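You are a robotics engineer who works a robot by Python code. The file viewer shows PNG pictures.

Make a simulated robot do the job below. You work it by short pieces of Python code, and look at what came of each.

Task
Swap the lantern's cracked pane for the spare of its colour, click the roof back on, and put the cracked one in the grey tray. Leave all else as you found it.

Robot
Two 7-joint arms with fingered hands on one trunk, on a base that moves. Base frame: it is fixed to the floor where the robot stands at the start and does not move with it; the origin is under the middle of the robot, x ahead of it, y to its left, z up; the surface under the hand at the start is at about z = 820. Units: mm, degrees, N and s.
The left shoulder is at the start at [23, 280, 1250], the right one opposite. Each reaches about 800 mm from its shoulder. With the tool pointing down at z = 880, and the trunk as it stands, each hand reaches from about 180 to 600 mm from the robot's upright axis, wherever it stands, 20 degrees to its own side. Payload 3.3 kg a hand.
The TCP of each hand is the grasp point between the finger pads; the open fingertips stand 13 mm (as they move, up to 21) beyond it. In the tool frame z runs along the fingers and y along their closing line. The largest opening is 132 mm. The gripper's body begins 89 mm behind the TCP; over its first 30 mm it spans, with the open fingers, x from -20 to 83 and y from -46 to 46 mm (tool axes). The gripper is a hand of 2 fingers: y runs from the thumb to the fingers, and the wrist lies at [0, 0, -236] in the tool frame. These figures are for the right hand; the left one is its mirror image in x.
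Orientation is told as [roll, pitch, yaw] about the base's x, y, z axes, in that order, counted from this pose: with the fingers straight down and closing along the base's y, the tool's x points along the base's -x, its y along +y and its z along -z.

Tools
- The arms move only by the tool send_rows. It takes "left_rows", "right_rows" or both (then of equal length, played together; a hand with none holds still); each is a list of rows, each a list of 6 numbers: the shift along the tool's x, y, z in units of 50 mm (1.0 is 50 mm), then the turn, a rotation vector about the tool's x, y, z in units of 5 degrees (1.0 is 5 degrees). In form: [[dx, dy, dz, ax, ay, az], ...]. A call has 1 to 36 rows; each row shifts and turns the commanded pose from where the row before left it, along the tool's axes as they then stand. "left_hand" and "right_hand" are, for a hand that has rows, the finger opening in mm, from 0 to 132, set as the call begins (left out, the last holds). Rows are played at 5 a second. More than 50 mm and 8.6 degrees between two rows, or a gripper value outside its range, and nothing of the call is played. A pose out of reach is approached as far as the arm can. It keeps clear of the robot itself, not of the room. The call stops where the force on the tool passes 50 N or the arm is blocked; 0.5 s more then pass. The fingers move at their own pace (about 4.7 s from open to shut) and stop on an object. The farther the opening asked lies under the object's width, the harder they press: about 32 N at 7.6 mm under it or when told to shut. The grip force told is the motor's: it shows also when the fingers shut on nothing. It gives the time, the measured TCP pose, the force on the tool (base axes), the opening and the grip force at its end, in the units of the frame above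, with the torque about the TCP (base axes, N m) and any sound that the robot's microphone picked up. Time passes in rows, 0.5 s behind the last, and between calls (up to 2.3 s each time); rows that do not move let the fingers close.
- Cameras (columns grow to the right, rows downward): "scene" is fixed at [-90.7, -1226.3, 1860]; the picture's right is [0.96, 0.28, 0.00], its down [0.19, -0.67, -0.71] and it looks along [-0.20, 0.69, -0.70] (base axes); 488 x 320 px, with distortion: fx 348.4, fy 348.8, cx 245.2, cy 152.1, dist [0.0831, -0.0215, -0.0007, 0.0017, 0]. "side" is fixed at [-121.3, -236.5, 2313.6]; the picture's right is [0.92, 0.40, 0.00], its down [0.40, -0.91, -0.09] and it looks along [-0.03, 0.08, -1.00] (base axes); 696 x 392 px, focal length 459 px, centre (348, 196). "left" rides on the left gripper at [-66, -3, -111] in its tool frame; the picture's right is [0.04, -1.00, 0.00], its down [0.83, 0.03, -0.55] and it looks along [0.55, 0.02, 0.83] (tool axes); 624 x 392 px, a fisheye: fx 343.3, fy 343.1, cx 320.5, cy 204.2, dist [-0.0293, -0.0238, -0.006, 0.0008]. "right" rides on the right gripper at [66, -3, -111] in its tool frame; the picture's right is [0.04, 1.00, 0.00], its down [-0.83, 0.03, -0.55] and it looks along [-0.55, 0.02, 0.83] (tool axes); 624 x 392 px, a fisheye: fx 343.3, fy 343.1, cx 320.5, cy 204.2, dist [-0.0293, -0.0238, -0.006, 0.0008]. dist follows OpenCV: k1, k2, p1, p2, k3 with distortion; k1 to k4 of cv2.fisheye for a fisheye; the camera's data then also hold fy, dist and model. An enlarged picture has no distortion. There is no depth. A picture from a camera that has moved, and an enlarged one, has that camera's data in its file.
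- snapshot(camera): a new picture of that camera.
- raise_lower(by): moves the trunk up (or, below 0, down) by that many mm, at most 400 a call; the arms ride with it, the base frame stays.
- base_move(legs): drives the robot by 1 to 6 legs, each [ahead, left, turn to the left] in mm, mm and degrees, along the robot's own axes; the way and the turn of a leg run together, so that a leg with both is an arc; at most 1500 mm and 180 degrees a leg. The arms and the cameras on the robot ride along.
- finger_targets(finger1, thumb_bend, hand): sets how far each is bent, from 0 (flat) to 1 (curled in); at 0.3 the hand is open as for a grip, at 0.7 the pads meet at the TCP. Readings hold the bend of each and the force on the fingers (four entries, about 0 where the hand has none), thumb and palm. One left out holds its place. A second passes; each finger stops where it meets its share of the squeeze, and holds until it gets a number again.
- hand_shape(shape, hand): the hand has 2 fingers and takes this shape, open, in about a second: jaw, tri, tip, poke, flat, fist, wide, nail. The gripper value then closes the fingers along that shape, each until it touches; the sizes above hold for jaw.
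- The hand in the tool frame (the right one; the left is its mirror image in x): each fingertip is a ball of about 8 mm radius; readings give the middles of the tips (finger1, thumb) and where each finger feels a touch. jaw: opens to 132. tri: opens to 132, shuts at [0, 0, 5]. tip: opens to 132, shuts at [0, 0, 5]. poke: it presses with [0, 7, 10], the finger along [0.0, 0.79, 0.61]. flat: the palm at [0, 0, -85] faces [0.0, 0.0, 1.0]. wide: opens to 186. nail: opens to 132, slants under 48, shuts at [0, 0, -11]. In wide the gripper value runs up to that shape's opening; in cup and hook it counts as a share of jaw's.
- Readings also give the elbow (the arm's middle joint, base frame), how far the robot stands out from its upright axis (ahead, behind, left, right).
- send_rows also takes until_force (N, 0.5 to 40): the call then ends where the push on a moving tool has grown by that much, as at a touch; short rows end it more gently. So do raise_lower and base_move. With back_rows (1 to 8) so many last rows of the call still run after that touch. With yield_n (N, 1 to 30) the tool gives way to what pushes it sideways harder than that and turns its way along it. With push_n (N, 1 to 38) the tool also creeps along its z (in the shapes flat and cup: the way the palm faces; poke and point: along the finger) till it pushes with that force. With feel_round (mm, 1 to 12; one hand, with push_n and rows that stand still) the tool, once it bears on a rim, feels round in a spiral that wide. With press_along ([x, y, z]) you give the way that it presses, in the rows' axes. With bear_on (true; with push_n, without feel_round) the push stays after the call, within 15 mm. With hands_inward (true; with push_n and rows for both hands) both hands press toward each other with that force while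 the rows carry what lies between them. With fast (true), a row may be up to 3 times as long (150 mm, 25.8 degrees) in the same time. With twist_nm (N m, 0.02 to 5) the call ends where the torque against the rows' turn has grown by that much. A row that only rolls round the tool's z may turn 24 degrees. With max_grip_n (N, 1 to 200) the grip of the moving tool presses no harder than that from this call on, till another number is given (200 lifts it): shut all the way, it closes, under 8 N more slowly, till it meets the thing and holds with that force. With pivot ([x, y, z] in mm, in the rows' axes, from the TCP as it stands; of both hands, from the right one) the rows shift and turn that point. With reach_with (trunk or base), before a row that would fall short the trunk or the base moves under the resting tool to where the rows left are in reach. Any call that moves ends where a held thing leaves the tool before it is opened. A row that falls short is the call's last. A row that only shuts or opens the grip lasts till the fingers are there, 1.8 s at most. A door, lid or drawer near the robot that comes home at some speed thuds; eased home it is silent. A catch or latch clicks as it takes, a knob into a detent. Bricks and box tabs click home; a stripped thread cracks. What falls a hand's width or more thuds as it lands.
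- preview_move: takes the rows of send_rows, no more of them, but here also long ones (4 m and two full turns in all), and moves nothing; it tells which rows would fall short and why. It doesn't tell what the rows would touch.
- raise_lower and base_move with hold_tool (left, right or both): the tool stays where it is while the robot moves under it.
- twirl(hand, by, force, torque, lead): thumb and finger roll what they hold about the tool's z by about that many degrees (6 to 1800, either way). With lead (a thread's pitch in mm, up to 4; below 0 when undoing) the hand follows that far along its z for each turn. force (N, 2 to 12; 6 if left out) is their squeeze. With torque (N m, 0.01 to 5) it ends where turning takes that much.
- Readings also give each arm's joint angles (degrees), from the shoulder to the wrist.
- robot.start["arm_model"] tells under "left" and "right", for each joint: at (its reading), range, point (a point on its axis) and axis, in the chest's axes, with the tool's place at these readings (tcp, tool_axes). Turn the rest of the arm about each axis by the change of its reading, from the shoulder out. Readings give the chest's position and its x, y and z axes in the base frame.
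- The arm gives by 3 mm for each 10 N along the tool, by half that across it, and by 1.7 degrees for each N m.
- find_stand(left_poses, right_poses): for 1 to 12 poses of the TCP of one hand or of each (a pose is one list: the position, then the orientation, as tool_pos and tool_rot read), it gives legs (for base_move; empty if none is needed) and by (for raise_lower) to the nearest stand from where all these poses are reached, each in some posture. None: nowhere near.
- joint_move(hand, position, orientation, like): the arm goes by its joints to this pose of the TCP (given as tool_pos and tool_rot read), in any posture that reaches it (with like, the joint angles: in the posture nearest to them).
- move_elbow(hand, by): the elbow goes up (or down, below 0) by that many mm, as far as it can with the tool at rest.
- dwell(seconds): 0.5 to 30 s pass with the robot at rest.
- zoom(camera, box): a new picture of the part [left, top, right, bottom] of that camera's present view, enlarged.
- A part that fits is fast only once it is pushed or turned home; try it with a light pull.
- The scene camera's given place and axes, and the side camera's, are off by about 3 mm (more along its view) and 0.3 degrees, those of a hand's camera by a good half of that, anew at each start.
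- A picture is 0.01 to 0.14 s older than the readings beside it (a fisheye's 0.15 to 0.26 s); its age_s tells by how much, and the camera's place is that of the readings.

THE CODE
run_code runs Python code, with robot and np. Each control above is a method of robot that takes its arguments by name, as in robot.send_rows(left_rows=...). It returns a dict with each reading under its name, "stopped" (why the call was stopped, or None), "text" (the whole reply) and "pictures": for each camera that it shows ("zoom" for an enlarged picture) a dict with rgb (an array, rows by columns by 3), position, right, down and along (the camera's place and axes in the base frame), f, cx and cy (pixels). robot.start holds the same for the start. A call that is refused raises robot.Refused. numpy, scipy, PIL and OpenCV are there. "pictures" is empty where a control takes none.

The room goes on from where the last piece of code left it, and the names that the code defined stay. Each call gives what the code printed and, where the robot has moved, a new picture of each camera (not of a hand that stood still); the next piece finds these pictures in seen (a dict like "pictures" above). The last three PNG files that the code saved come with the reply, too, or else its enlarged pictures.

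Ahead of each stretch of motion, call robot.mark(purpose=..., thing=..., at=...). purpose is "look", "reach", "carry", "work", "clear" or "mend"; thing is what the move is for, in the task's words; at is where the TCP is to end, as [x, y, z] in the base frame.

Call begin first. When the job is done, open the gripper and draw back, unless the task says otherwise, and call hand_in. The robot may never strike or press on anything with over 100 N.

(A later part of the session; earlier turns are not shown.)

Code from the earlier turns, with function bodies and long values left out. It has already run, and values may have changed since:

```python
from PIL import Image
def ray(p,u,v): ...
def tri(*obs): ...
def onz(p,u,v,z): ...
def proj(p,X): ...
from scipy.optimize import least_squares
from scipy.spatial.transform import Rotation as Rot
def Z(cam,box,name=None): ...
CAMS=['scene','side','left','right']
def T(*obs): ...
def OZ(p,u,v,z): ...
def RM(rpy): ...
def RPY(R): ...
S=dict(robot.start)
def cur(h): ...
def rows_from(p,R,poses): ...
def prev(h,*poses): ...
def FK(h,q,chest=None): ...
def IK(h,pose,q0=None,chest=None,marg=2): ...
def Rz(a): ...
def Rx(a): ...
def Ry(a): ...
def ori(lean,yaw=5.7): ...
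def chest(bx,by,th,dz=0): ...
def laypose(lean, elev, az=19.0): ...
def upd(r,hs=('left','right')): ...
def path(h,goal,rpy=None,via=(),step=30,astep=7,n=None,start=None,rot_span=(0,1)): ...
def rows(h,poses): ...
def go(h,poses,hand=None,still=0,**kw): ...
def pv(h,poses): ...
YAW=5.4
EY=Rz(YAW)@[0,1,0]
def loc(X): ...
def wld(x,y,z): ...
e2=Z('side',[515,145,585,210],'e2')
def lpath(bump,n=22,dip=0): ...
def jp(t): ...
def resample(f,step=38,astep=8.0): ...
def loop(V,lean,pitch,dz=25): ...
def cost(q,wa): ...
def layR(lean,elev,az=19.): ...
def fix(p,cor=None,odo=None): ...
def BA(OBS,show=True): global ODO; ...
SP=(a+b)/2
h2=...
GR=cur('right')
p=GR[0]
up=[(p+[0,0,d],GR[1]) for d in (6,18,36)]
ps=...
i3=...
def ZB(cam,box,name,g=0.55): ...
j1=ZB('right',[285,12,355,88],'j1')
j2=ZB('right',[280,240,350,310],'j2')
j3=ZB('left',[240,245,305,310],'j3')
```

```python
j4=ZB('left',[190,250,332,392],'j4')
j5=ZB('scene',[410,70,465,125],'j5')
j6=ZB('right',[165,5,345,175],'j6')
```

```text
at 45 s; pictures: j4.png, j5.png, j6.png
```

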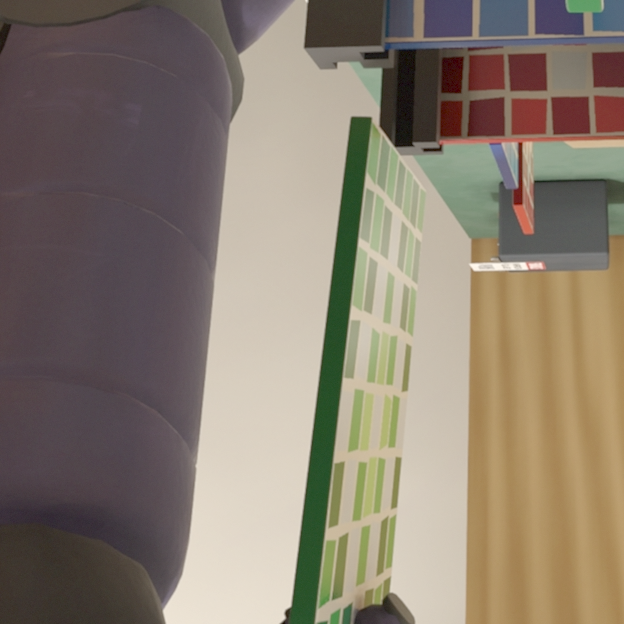

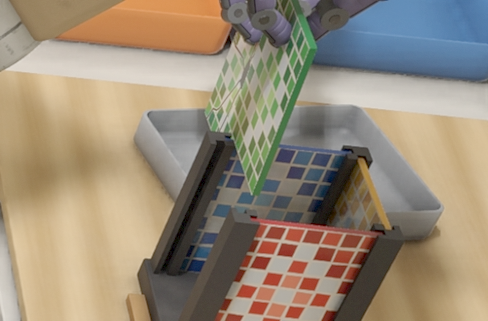

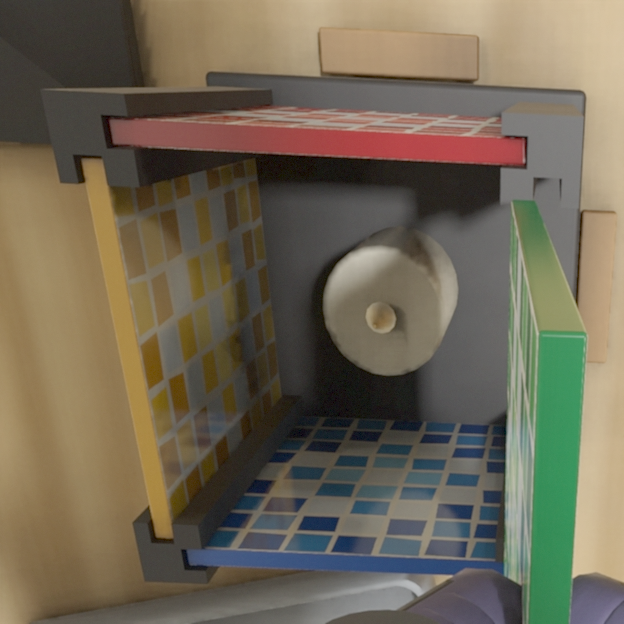

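```python
ZT=975.
def LPT(s,D):
    return np.array([(-1 if t[0]=='-' else 1)*D[t[1:]] for t in s.split()]+[ZT])
LOBS=[(j1,402,39,'-H -H'),(j1,213,30,'-I -H'),(j1,212,83,'-I -O'),(j1,273,86,'-B -O'),(j1,271,161,'-B -G'),(j1,211,158,'-I -G'),(j1,209,240,'-I -I'),(j1,287,181,'-G -B'),(j1,351,184,'-O -B'),(j1,349,247,'-O -I'),
(j6,43,89,'+H -H'),(j6,145,581,'+H +H'),(j6,208,583,'+I +H'),(j6,61,183,'+H -I'),
(j3,147,200,'-H +H'),(j3,303,194,'-I +H'),(j3,178,242,'-H +I'),(j3,211,241,'-O +I'),(j3,322,238,'-I +I'),(j3,327,395,'-O -I'),(j3,337,412,'-H -H'),(j3,421,409,'-I -H'),(h2,609,398,'+H +H'),
(i3,320,51,'-H +H'),(e2,539,119,'+H +H'),(j5,206,131,'-H +H'),(j5,403,240,'+H -H'),(j5,235,221,'-H -H'),(j5,367,148,'+H +H')]
POBS=[(j1,235,233,(1,-1,0)),(j1,290,235,(-1,-1,0)),(j1,297,541,(1,-1,1)),(j1,411,544,(-1,-1,1)),(j2,276,417,(1,1,1)),(j2,358,417,(-1,1,1)),
(j3,238,335,(-1,1,0)),(j3,281,336,(1,1,0)),(j3,388,481,(1,-1,0)),(i3,295,239,(-1,-1,0)),(i3,394,208,(-1,-1,1)),(i3,404,210,(1,-1,1)),(j5,251,194,(-1,-1,0)),(j5,259,195,(1,-1,0)),(j5,309,48,(-1,-1,1)),(j5,317,49,(1,-1,1))]
DIM0=np.array([55,50.6,44.6,44.6,38.6,5,88,118.])
def fitpane(LOBS,POBS,dim0=DIM0,sd=np.array([1,1,1,1,1,.3,1,3]),verbose=False):
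    RL=[(p['cam'],)+ray(fix(p),u,v)+(s,) for p,u,v,s in LOBS];RP=[(p['cam'],)+ray(fix(p),u,v)+(s,) for p,u,v,s in POBS]
    def res(x):
        d=x[6:14];D=dict(zip('HOGBI',d));Rp=Rot.from_rotvec(np.radians(x[3:6])).as_matrix()
        r=list((d-dim0)/sd);cc={}
        for i,c in enumerate(CAMS):
            k=x[14+6*i:20+6*i];cc[c]=(k[:3],Rot.from_rotvec(np.radians(k[3:])).as_matrix());r+=list(k/[1.2,1.2,1.2,.2,.2,.2])
        for grp in (RL,RP):
            for c,o,dd,s in grp:
                X=LPT(s,D) if grp is RL else x[:3]+Rp@(np.array(s)*[d[5]/2,d[6]/2,d[7]])
                r+=list(np.cross(cc[c][1]@dd,wld(*X)-o-cc[c][0])/(.7 if c in('scene','side') else .2))
        return np.array(r)
    s=least_squares(res,np.r_[-45,0,985,0,0,0,dim0,np.zeros(24)],loss='soft_l1')
    print('bottom centre',s.x[:3],'rot',s.x[3:6],'dims',s.x[6:14])
    if verbose: print(s.x[14:].reshape(4,6));print(np.linalg.norm(s.fun[32:].reshape(-1,3),axis=1))
    return s.x
X=fitpane(LOBS,POBS,verbose=True)
```

```text
bottom centre [-44.1    3.13 988.18] rot [ 0.01 -3.11  0.01] dims [ 55.75  51.77  45.8   44.3   38.92   4.88  88.19 119.13]
[[ 0.04 -0.19 -0.04 -0.01  0.01  0.02]
 [-0.08  0.21  0.11 -0.01  0.03 -0.02]
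 [ 0.12 -1.94 -1.64  0.03  0.13  0.01]
 [-1.1  -0.36 -2.2   0.01 -0.03 -0.27]]
[ 0.55  0.47  0.58  0.38  0.33  0.48  1.13  0.54  0.38  0.91  1.83  0.68
  0.11  0.57  0.32  2.31  0.91  1.48  0.98  6.56 17.52  2.12  0.75  0.61
  0.93  0.67  0.54  0.71  0.95  0.54  0.68  0.36  0.15  0.35  0.43  0.27
  0.19  1.47  1.03  1.16  0.7   1.13  0.67  0.39  0.43]
at 45 s; pictures: none, as the robot has not moved
```

```python
LOBS=[o for o in LOBS if not (o[0] is j3 and o[1] in (327,337))]
X=fitpane(LOBS,POBS,verbose=True)
```

```text
bottom centre [-44.02   3.15 988.24] rot [-0.01 -3.12  0.03] dims [ 55.77  51.82  45.81  44.29  38.86   4.91  88.28 119.08]
[[ 0.06 -0.2  -0.04 -0.    0.02  0.02]
 [-0.07  0.21  0.12 -0.01  0.03 -0.01]
 [-0.83 -1.84 -1.8  -0.01  0.1   0.22]
 [-0.97 -0.34 -2.1   0.   -0.   -0.25]]
[0.42 0.29 0.55 0.46 0.24 0.29 1.24 0.42 0.21 1.04 1.76 0.66 0.15 0.39
 0.7  2.11 0.4  0.87 0.92 0.29 0.85 0.71 0.92 0.68 0.52 0.8  0.98 0.31
 0.48 0.33 0.17 0.29 0.37 0.34 0.3  0.52 1.06 1.15 0.74 1.11 0.6  0.39
 0.47]
at 45 s; pictures: none, as the robot has not moved
```

```python
DIM=X[6:14].copy();GX=-(DIM[1]+DIM[2])/2
def corr(X,goal):
    p,R=cur('right');b=wld(*X[:3])
    Q=Rz(YAW)@Rot.from_rotvec(-np.radians(X[3:6])).as_matrix()@Rz(-YAW)
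    return wld(*goal)+Q@(p-b),Q@R
q,Q=corr(X,[GX,0,978.5]);print(loc(q),RPY(Q))
r=go('right',path('right',q,RPY(Q),n=4),still=1)
print(loc(cur('right')[0]))
k1=ZB('right',[285,12,355,88],'k1')
k2=Z('right',[280,240,350,310])
k3=ZB('left',[240,245,305,310],'k3')
k4=ZB('side',[515,145,585,210],'k4')
```

```text
[ -48.4    0.4 1086.6] [ 2.72  0.18 95.58]
stopped: None t 46.6
right pos [332.8, 156.1, 1084.3] rot [2.9, 0.1, 95.5] F [0.2, -0.3, -1.8] T [0.01, -0.04, 0.01] w 0.3 g 30.0 q [129.8, -2.9, -106.3, 96.7, -65.7, 39.1, 12.6]
left_touch: [[0.3, 2.4, 4.6], [-0.1, -1.9, 3.1]] | right_touch: [[-0.1, 2.4, 5.2], [0.4, -3.2, 3.7]] | right joints allow a turn about the tool's z of: [160.0, -210.0]
[ -46.36   -3.75 1084.3 ]
at 47 s; pictures: scene, right, side, k1.png, k3.png, k4.png
```

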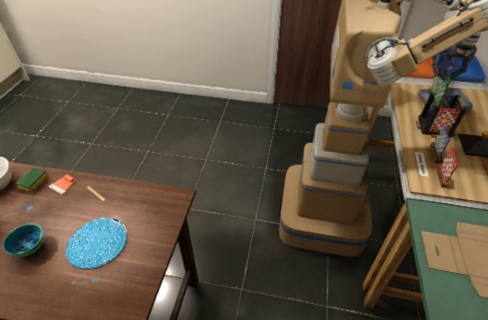

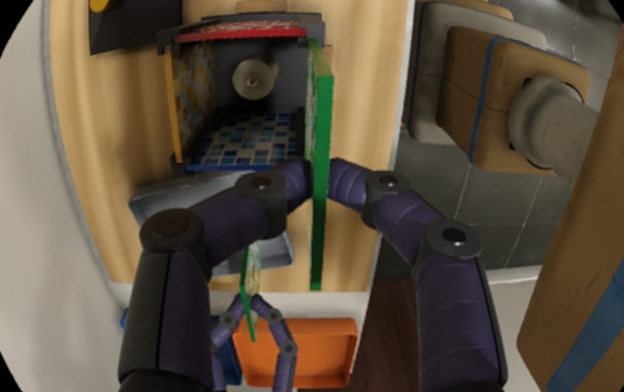

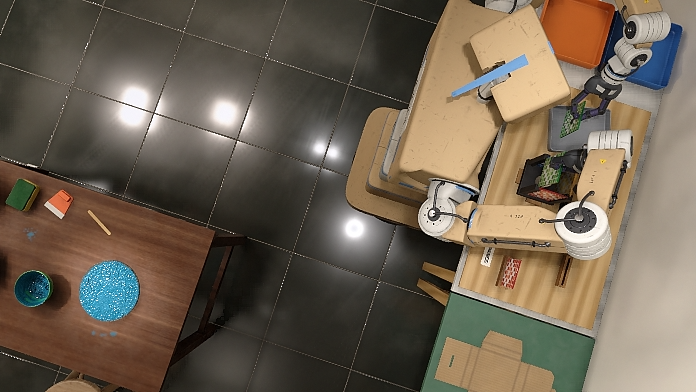

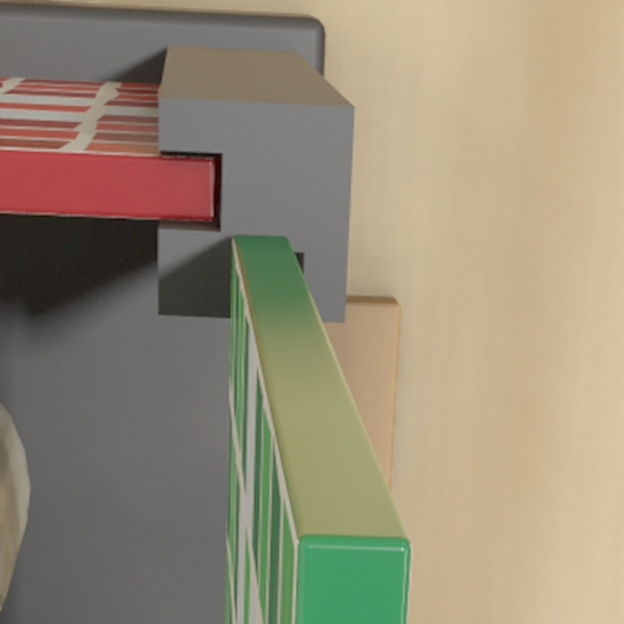

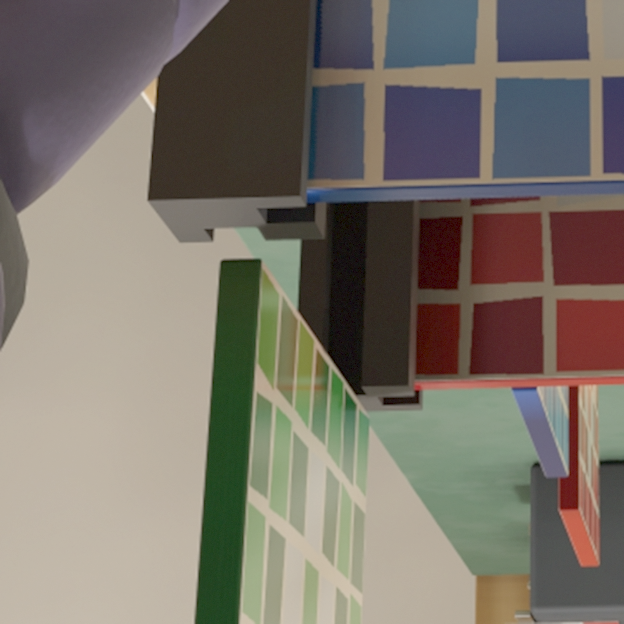

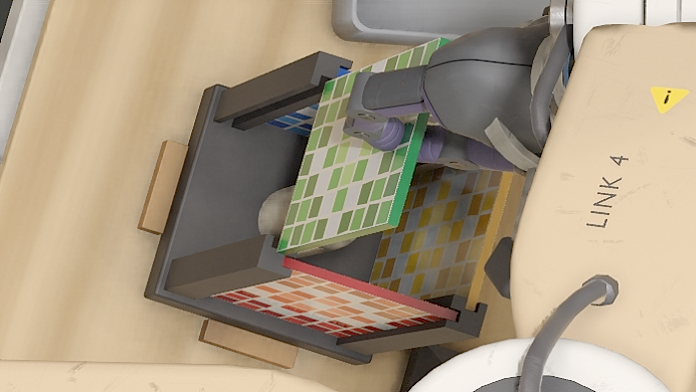

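```python
k5=ZB('scene',[410,70,465,125],'k5')
k6=ZB('right',[155,5,345,185],'k6')
Image.fromarray(k2['rgb']).save('k2.png')
```

```text
at 47 s; pictures: k5.png, k6.png, k2.png
```

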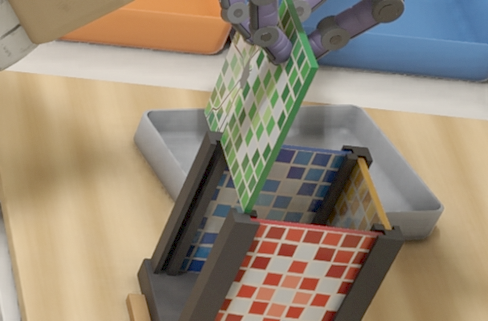

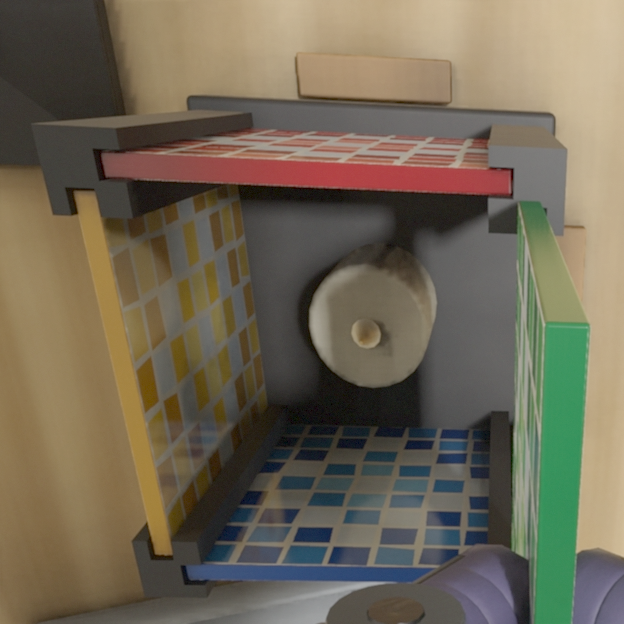

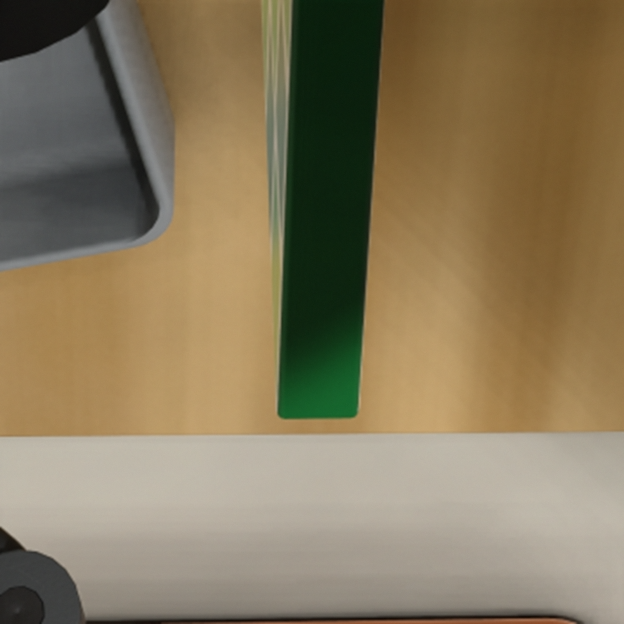

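```python
def fitpane(LOBS,POBS,dim0=DIM,sd=np.array([.3,.3,.3,.3,.3,.1,.3,.5]),verbose=True):
    RL=[(p['cam'],)+ray(fix(p),u,v)+(s,) for p,u,v,s in LOBS];RP=[(p['cam'],)+ray(fix(p),u,v)+(s,) for p,u,v,s in POBS]
    def res(x):
        d=x[6:14];D=dict(zip('HOGBI',d));Rp=Rot.from_rotvec(np.radians(x[3:6])).as_matrix()
        r=list((d-dim0)/sd);cc={}
        for i,c in enumerate(CAMS):
            k=x[14+6*i:20+6*i];cc[c]=(k[:3],Rot.from_rotvec(np.radians(k[3:])).as_matrix());r+=list(k/[2.5,2.5,2.5,.3,.3,.3])
        for grp in (RL,RP):
            for c,o,dd,s in grp:
                X=LPT(s,D) if grp is RL else x[:3]+Rp@(np.array(s)*[d[5]/2,d[6]/2,d[7]])
                r+=list(np.cross(cc[c][1]@dd,wld(*X)-o-cc[c][0])/(.7 if c in('scene','side') else .2))
        return np.array(r)
    s=least_squares(res,np.r_[-48,0,980,0,0,0,dim0,np.zeros(24)],loss='soft_l1')
    print('bottom centre',s.x[:3],'rot',s.x[3:6],'dims',s.x[6:14],'groove x',-(s.x[7]+s.x[8])/2)
    if verbose: print(s.x[14:].reshape(4,6));print(np.linalg.norm(s.fun[32:].reshape(-1,3),axis=1))
    return s.x
L2=[(k1,354,107,'-H -H'),(k1,160,98,'-I -H'),(k1,160,152,'-I -O'),(k1,222,154,'-B -O'),(k1,221,231,'-B -G'),(k1,158,314,'-I -I'),(k1,303,253,'-O -B'),(k1,345,322,'-H -I'),
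(k6,32,123,'+H -H'),(k6,143,595,'+H +H'),(k6,207,597,'+I +H'),(k6,53,215,'+H -I'),
(k3,149,200,'-H +H'),(k3,305,194,'-I +H'),(k3,180,242,'-H +I'),(k3,213,241,'-O +I'),(k3,324,238,'-I +I'),(k3,423,409,'-I -H'),
(k4,320,51,'-H +H'),(e2,539,119,'+H +H'),(k5,206,131,'-H +H'),(k5,403,240,'+H -H'),(k5,235,221,'-H -H'),(k5,367,148,'+H +H')]
P2=[(k1,233,236,(1,-1,0)),(k1,288,238,(-1,-1,0)),(k1,297,540,(1,-1,1)),(k1,411,543,(-1,-1,1)),(k2,277,418,(1,1,1)),(k2,359,418,(-1,1,1)),
(k3,220,261,(-1,1,0)),(k3,263,259,(1,1,0)),(k3,370,420,(1,-1,0)),(k4,277,249,(-1,-1,0)),(k4,325,81,(-1,1,0)),(k4,387,226,(-1,-1,1)),(k4,397,228,(1,-1,1)),(k5,243,212,(-1,-1,0)),(k5,251,213,(1,-1,0)),(k5,310,66,(-1,-1,1)),(k5,318,67,(1,-1,1))]
X2=fitpane(L2,P2)
```

```text
bottom centre [-47.82  -1.81 978.32] rot [0.08 0.03 0.14] dims [ 55.81  51.84  45.83  44.34  38.82   4.91  88.16 119.03] groove x -48.83304482106519
[[-0.44 -0.17  0.07  0.04  0.1  -0.03]
 [-0.54  1.51  0.39 -0.02  0.04 -0.07]
 [-1.07 -0.65 -0.4   0.16 -0.04  0.22]
 [-1.19  1.13 -0.77  0.04  0.12 -0.13]]
[0.55 0.21 0.46 0.14 0.09 0.47 0.37 0.48 0.65 1.66 0.62 0.64 0.54 1.93
 0.51 0.99 0.97 0.63 0.59 1.61 0.49 1.42 1.15 0.12 0.64 0.38 0.42 0.36
 0.2  0.69 0.25 0.66 0.99 1.67 0.86 1.78 1.08 1.3  1.81 0.27 0.04]
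at 47 s; pictures: none, as the robot has not moved
```

```python
def nudge(h,d,n=1,still=0,**kw):
    p,R=cur(h)
    return go(h,path(h,p+Rz(YAW)@np.array(d,float),n=n),still=still,**kw)
r=nudge('right',[-1.0,1.7,-1.6],n=2)
print(loc(cur('right')[0]))
l1=ZB('right',[285,12,355,88],'l1')
l3=ZB('left',[240,245,305,310],'l3')
l4=ZB('side',[515,145,585,210],'l4')
```

```text
stopped: None t 47.5
right pos [331.8, 158.7, 1083.6] rot [2.9, 0.1, 95.5] F [0.0, -0.3, -1.6] T [0.0, -0.01, 0.0] w 0.3 g 30.3 q [129.7, -3.1, -106.3, 96.7, -65.7, 39.0, 12.8]
left_touch: [[0.1, 2.1, 4.9], [-0.1, -1.8, 4.2]] | right_touch: [[0.3, 2.4, 4.5], [-0.4, -3.2, 5.0]] | right joints allow a turn about the tool's z of: [160.0, -210.0]
[ -47.11   -1.07 1083.6 ]
at 47 s; pictures: scene, side, l1.png, l3.png, l4.png
```

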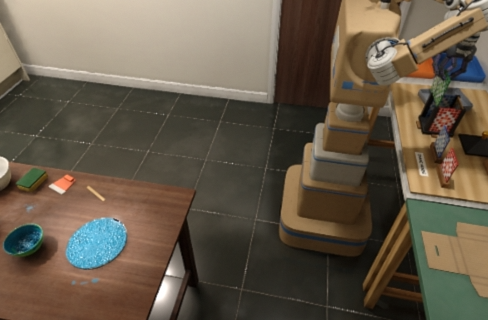

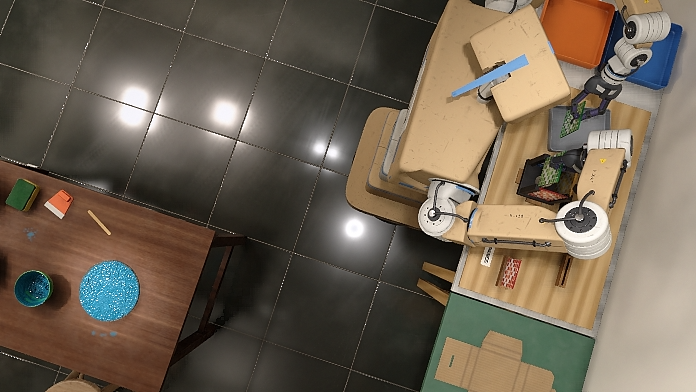

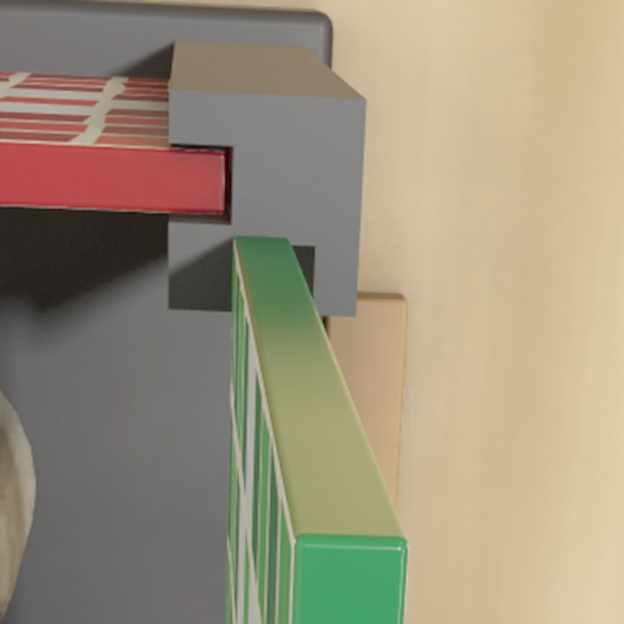

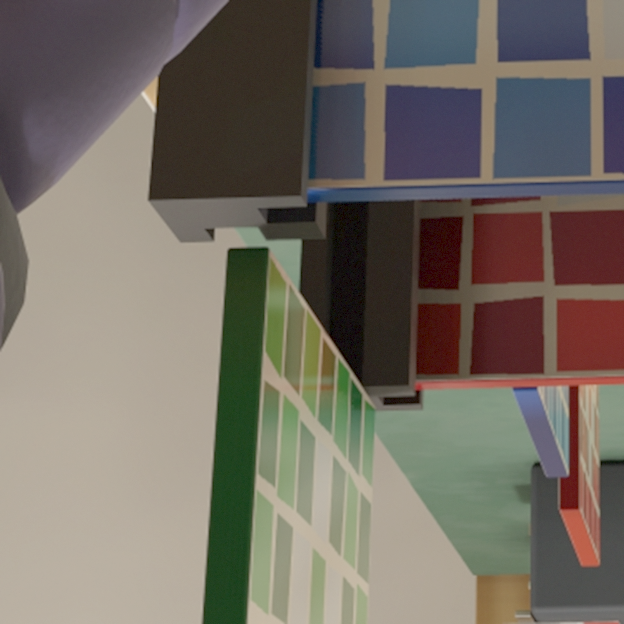

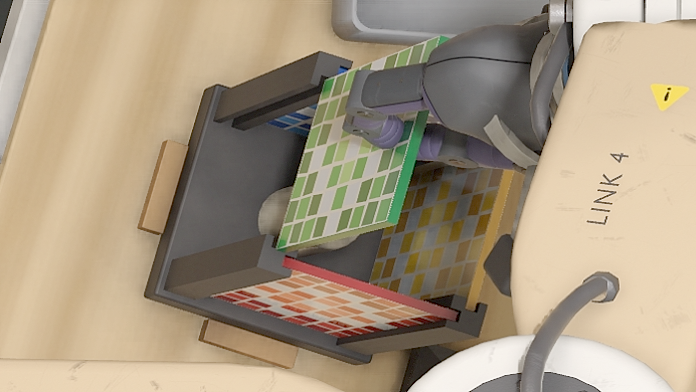

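```python
r=nudge('right',[-1.8,1.2,-0.2],n=1,still=1)
print(loc(cur('right')[0]))
l1=ZB('right',[285,12,355,88],'l1')
l3=ZB('left',[240,245,305,310],'l3')
```

```text
stopped: None t 47.9
right pos [330.8, 158.6, 1083.4] rot [2.9, 0.1, 95.5] F [-0.4, 0.4, -1.6] T [0.03, 0.0, 0.0] w 0.3 g 29.8 q [129.6, -3.2, -106.0, 97.0, -65.7, 38.7, 13.3]
left_touch: [[-0.8, 1.9, 4.6], [-0.6, -1.5, 4.3]] | right_touch: [[0.1, 1.6, 5.6], [0.2, -2.3, 4.3]] | right joints allow a turn about the tool's z of: [160.0, -210.0]
[ -48.11   -1.08 1083.4 ]
at 48 s; pictures: scene, side, l1.png, l3.png
```

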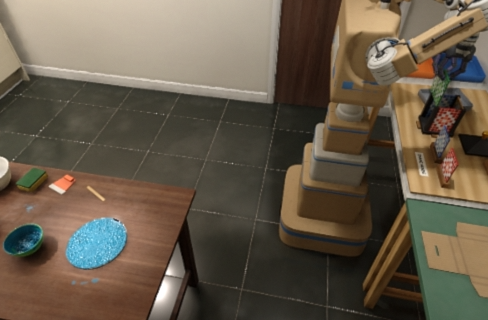

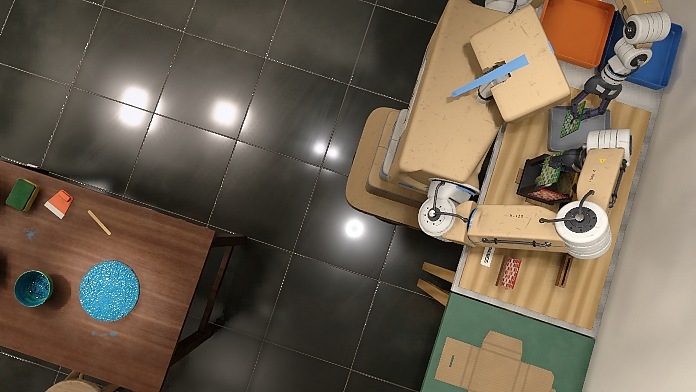

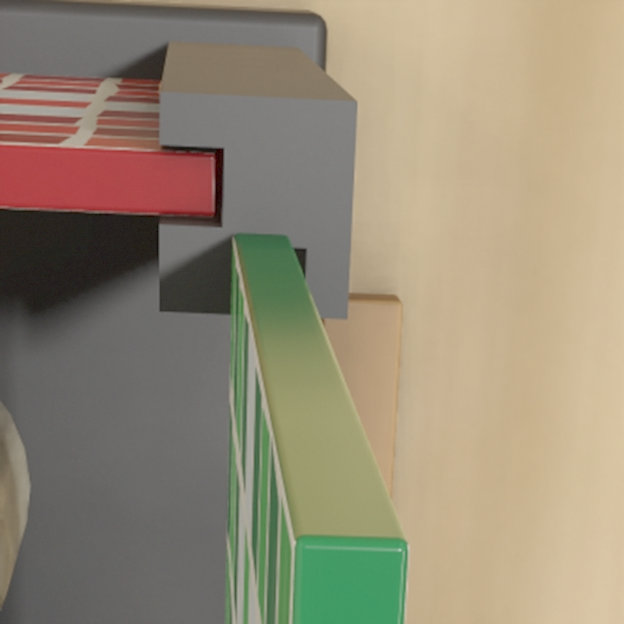

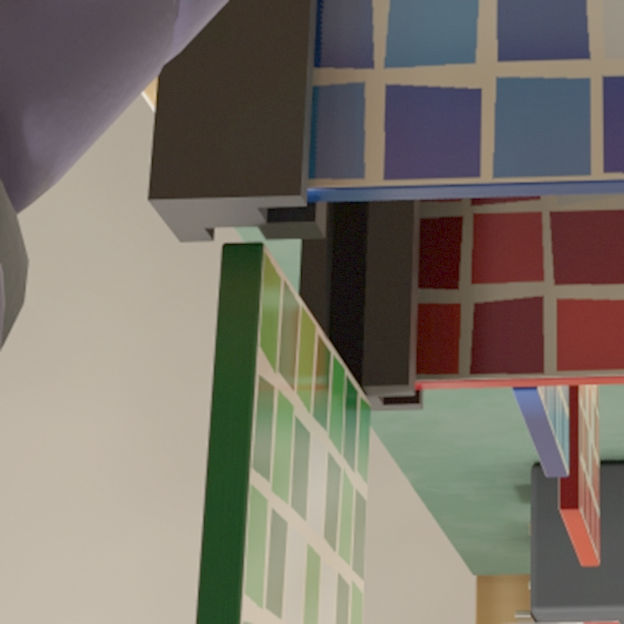

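```python
r=nudge('right',[-1.15,1.8,0.3],n=1,still=2)
print(loc(cur('right')[0]),S['chest position'],S['robot x, y, heading'])
l1=ZB('right',[285,12,355,88],'l1')
l3=ZB('left',[240,245,305,310],'l3')
```

```text
stopped: None t 48.6
right pos [327.9, 161.3, 1084.2] rot [2.9, 0.1, 95.5] F [-0.2, 0.2, -1.3] T [0.03, -0.02, 0.0] w 0.3 g 30.0 q [129.6, -3.6, -105.7, 96.8, -65.7, 38.8, 13.7]
left_mean force: [0.06, 0.22, -1.24] | left_touch: [[-0.5, 1.5, 4.3], [-0.5, -2.4, 3.7]] | right_mean force: [0.05, -0.01, -1.46] | right_touch: [[-0.6, 2.5, 4.9], [-0.2, -2.3, 4.6]] | right joints allow a turn about the tool's z of: [160.0, -210.0]
[ -50.75    1.88 1084.2 ] [19.0, 160.2, 1249.9] [12.9, 154.9, 6.1]
at 49 s; pictures: scene, side, l1.png, l3.png
```

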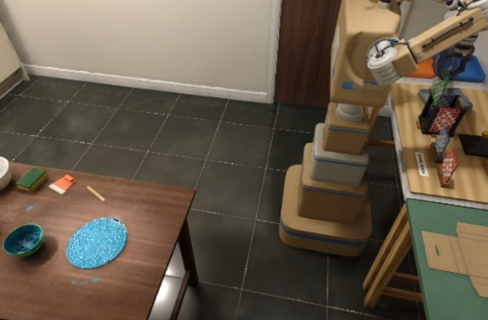

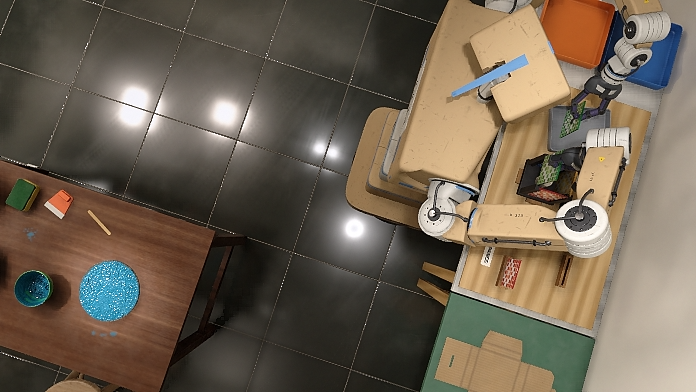

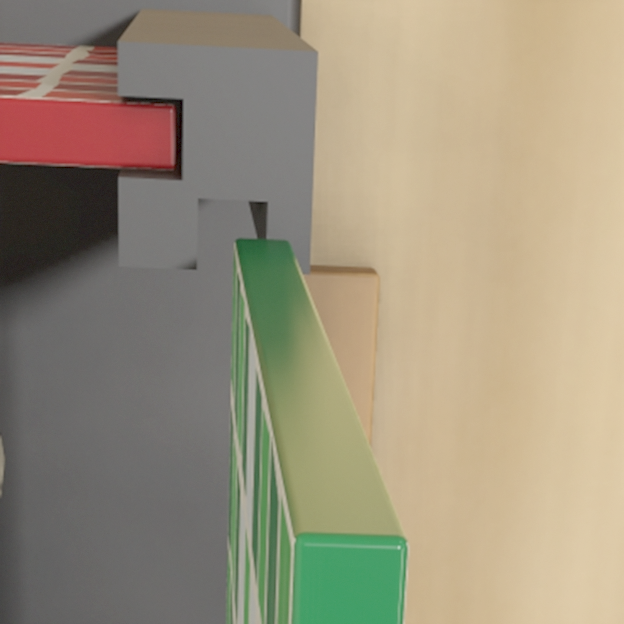

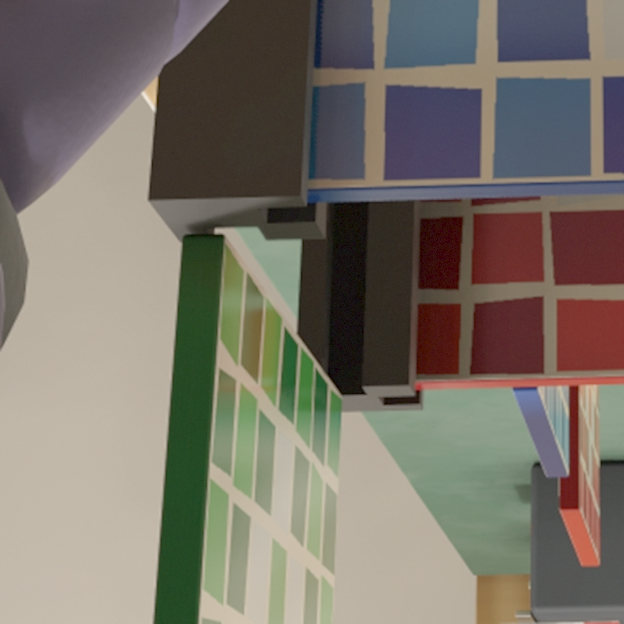

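```python
l1=ZB('right',[285,12,355,88],'l1')
l3=ZB('left',[240,245,305,310],'l3')
l4=ZB('side',[515,145,585,210],'l4')
print(l1['position'],l1['age_s'])
```

```text
[ 341.1   97.2 1196.5] 0.229
at 49 s; pictures: l1.png, l3.png, l4.png
```

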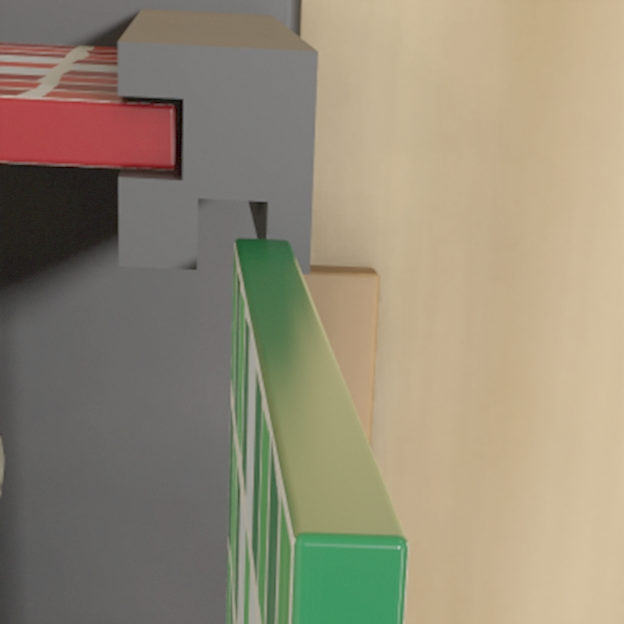

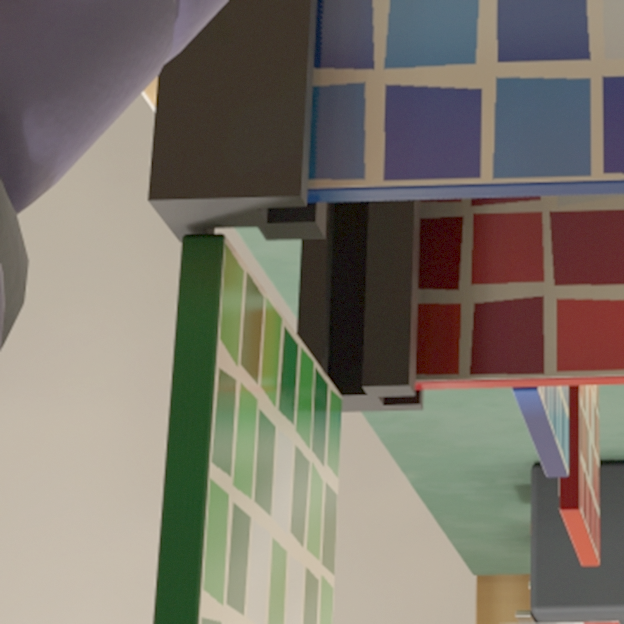

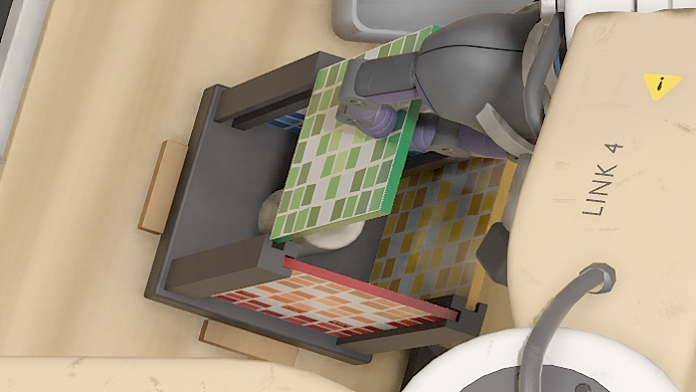

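```python
r=upd(robot.dwell(seconds=0.6),['right'])
l1=ZB('right',[285,12,355,88],'l1')
l3=ZB('left',[240,245,305,310],'l3')
```

```text
stopped: None t 49.2
right pos [327.9, 161.2, 1084.1] rot [2.9, 0.1, 95.5] F [0.3, -0.3, -1.4] T [0.02, -0.01, -0.02] w 0.3 g 29.7 q [129.6, -3.6, -105.7, 96.8, -65.7, 38.8, 13.7]
left_mean force: [-0.2, 0.34, -1.18] | left_touch: [[0.0, 2.4, 4.8], [-0.5, -2.6, 4.3]] | right_mean force: [0.0, -0.22, -1.13] | right_touch: [[0.3, 1.7, 5.1], [0.1, -2.8, 4.0]]
at 49 s; pictures: scene, side, l1.png, l3.png
```

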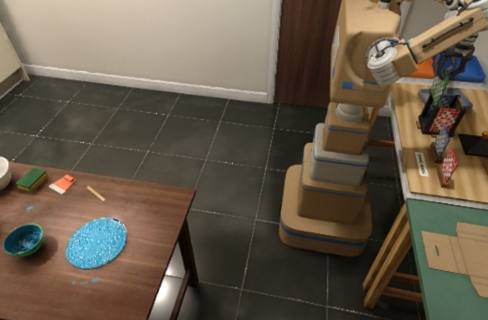

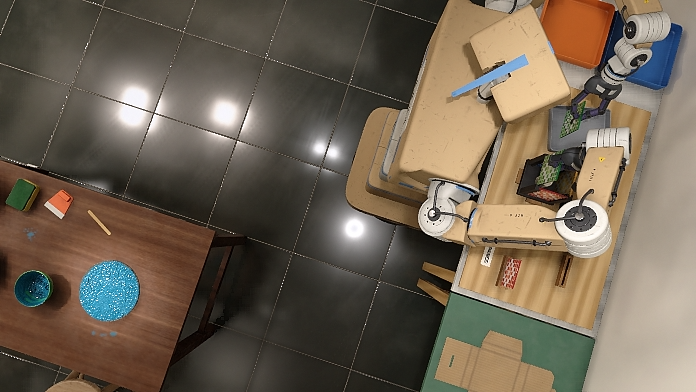

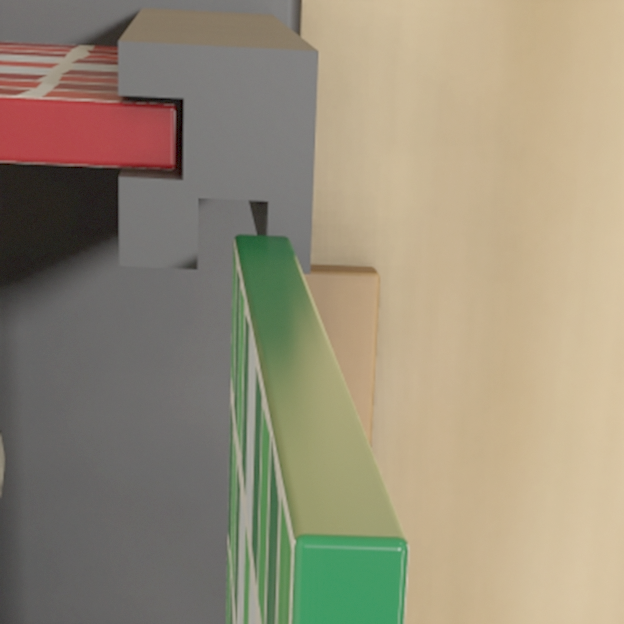

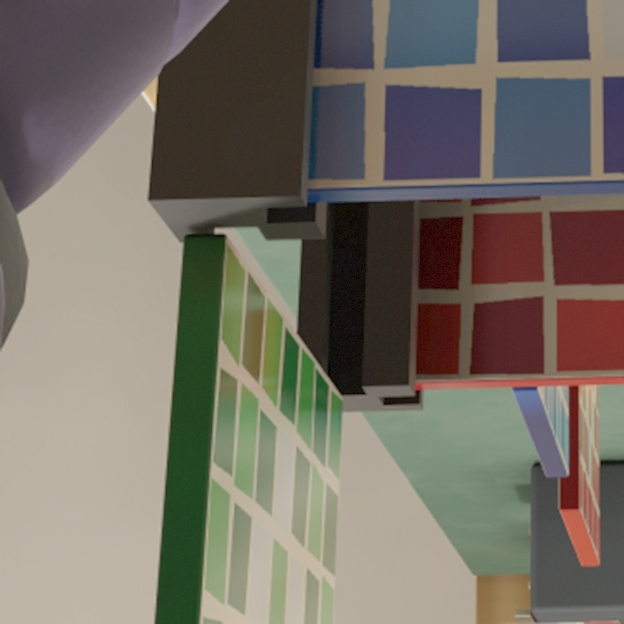

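```python
r=nudge('right',[2.55,-2.6,0],n=1,still=3)
l1=ZB('right',[285,12,355,88],'l1')
l3=ZB('left',[240,245,305,310],'l3')
```

```text
stopped: None t 50.1
right pos [330.4, 159.7, 1084.0] rot [2.9, 0.1, 95.5] F [0.1, -0.4, -1.0] T [-0.02, 0.03, 0.01] w 0.2 g 29.3 q [129.5, -3.3, -106.1, 96.6, -65.7, 38.8, 13.0]
left_mean force: [-0.1, 0.15, -1.17] | left_touch: [[0.0, 2.4, 4.8], [-0.2, -2.3, 4.3]] | right_mean force: [0.0, -0.03, -1.04] | right_touch: [[0.1, 1.4, 4.9], [0.2, -2.6, 3.5]] | right joints allow a turn about the tool's z of: [160.0, -210.0]
at 50 s; pictures: scene, right, side, l1.png, l3.png
```

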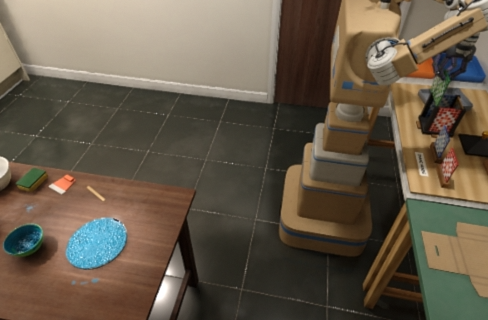

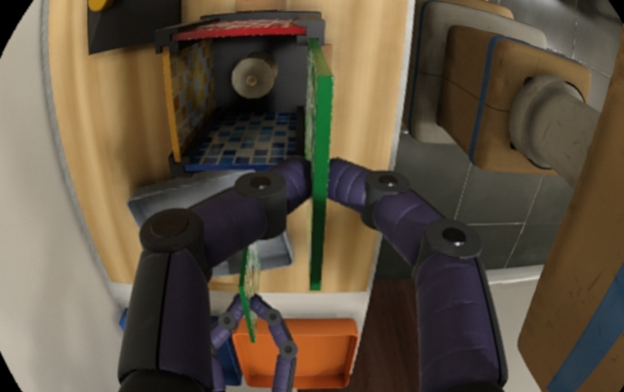

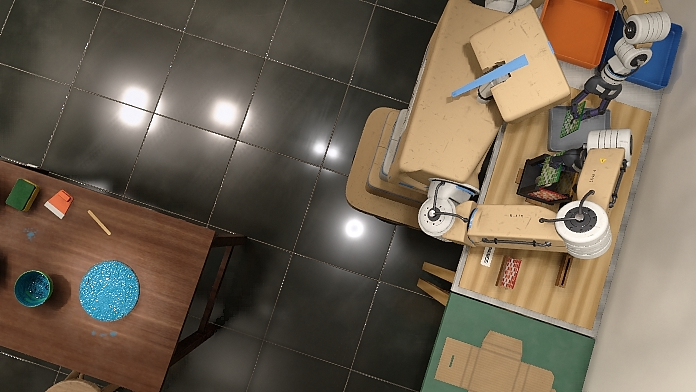

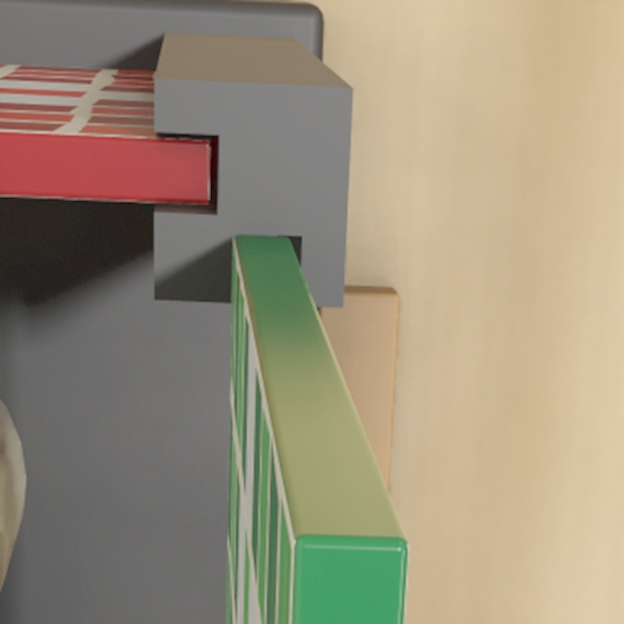

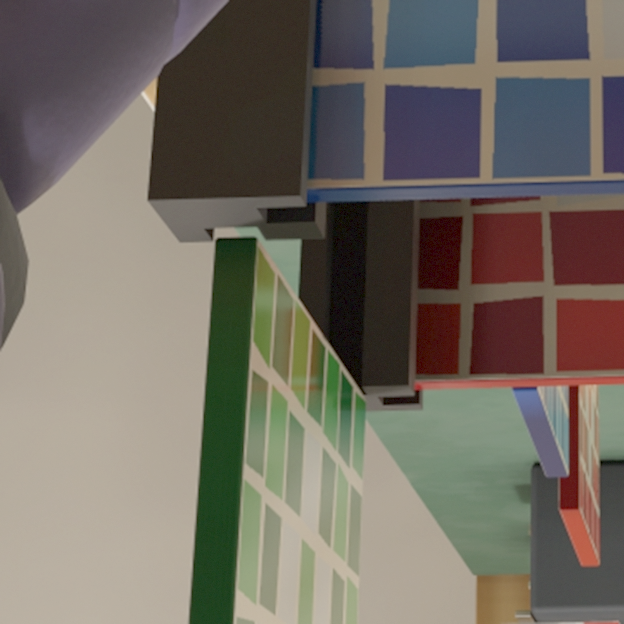

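```python
p,R=cur('right');p1=p+Rz(YAW)@[-0.5,0.3,0]
ps=[(p1+[0,0,-d],R) for d in (0.2,0.8,2,4,7,10,14)]
robot.mark(purpose='work',thing='green spare pane',at=[330,160,962])
r=go('right',ps,until_force=4)
l1=ZB('right',[285,12,355,88],'l1')
l3=ZB('left',[240,245,305,310],'l3')
```

```text
stopped: None t 51.9
right pos [330.0, 157.7, 1069.6] rot [2.9, 0.0, 95.5] F [0.2, 0.1, -2.1] T [0.04, 0.01, 0.01] w 0.2 g 30.2 q [127.7, -3.0, -106.5, 98.1, -65.1, 36.5, 13.9]
left_touch: [[1.1, 2.1, 4.9], [0.3, -3.5, 4.4]] | right_touch: [[0.0, 2.2, 5.1], [1.1, -2.8, 4.2]] | right joints allow a turn about the tool's z of: [160.0, -210.0]
at 52 s; pictures: scene, right, side, l1.png, l3.png
```

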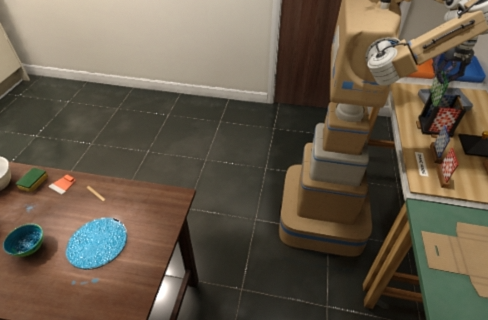

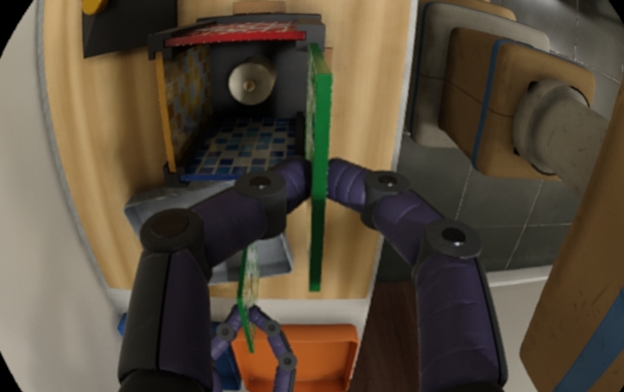

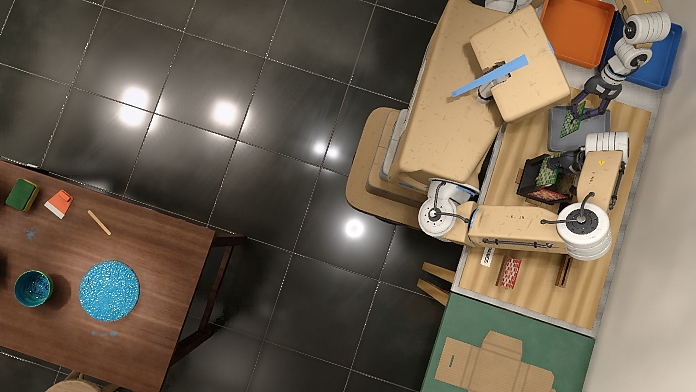

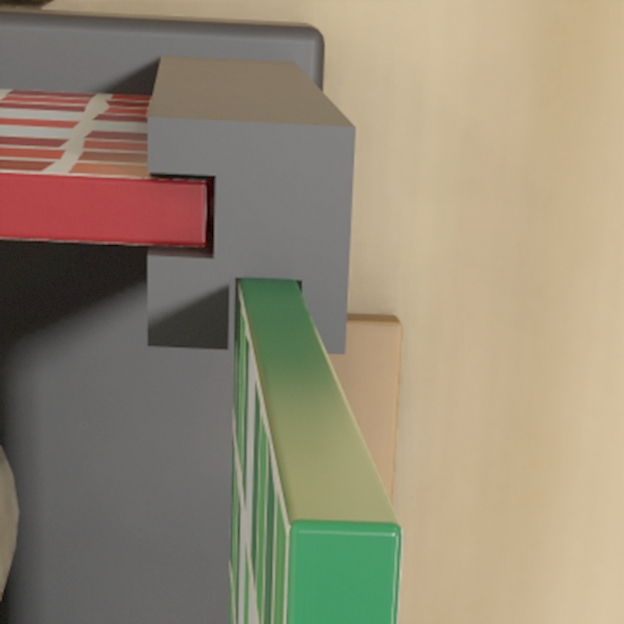

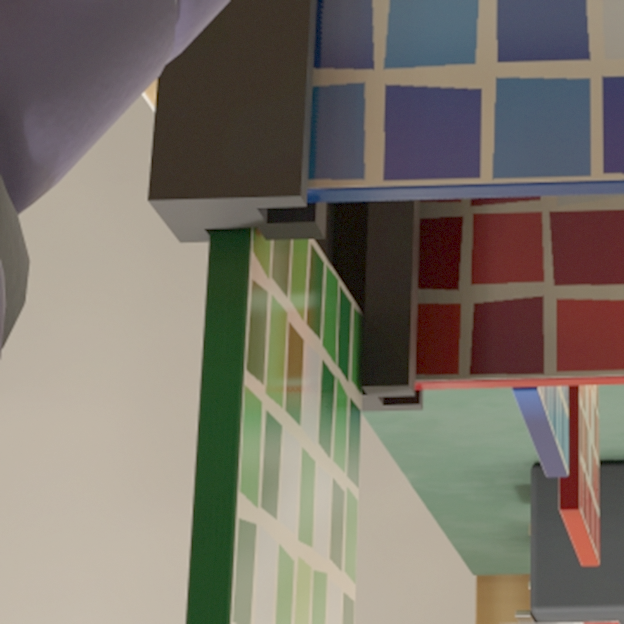

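```python
p,R=cur('right')
ds=list(np.arange(5,101,5))+[103,105.5,107.5,109.5,111.5,113.5]
ps=[(p+EY*1.2*min(1,d/40)+[0,0,-d],R) for d in ds]
r=go('right',ps,until_force=6)
m1=ZB('right',[230,40,410,320],'m1')
m3=ZB('left',[230,225,330,325],'m3')
```

```text
stopped: stopped in row 26 (right hand): the force on the tool changed by as much as was asked; the commanded pose now lies on the row's line, as far along as the tool got t 57.6
right pos [330.3, 158.8, 961.8] rot [2.7, 0.1, 95.5] F [1.1, 0.5, 0.3] T [-0.01, -0.01, -0.02] w 0.2 g 30.3 q [113.8, -6.5, -114.7, 98.8, -58.8, 21.1, 16.1]
left_touch: [[0.0, 2.5, 5.2], [0.6, -3.2, 3.6]] | right_touch: [[-0.3, 1.8, 4.1], [-0.2, -2.2, 4.1]] | right joints allow a turn about the tool's z of: [160.0, -130.0] | stopped in row 26 (right hand): the force on the tool changed by as much as was asked; the commanded pose now lies on the row's line, as far along as the tool got
at 58 s; pictures: scene, right, side, m1.png, m3.png
```

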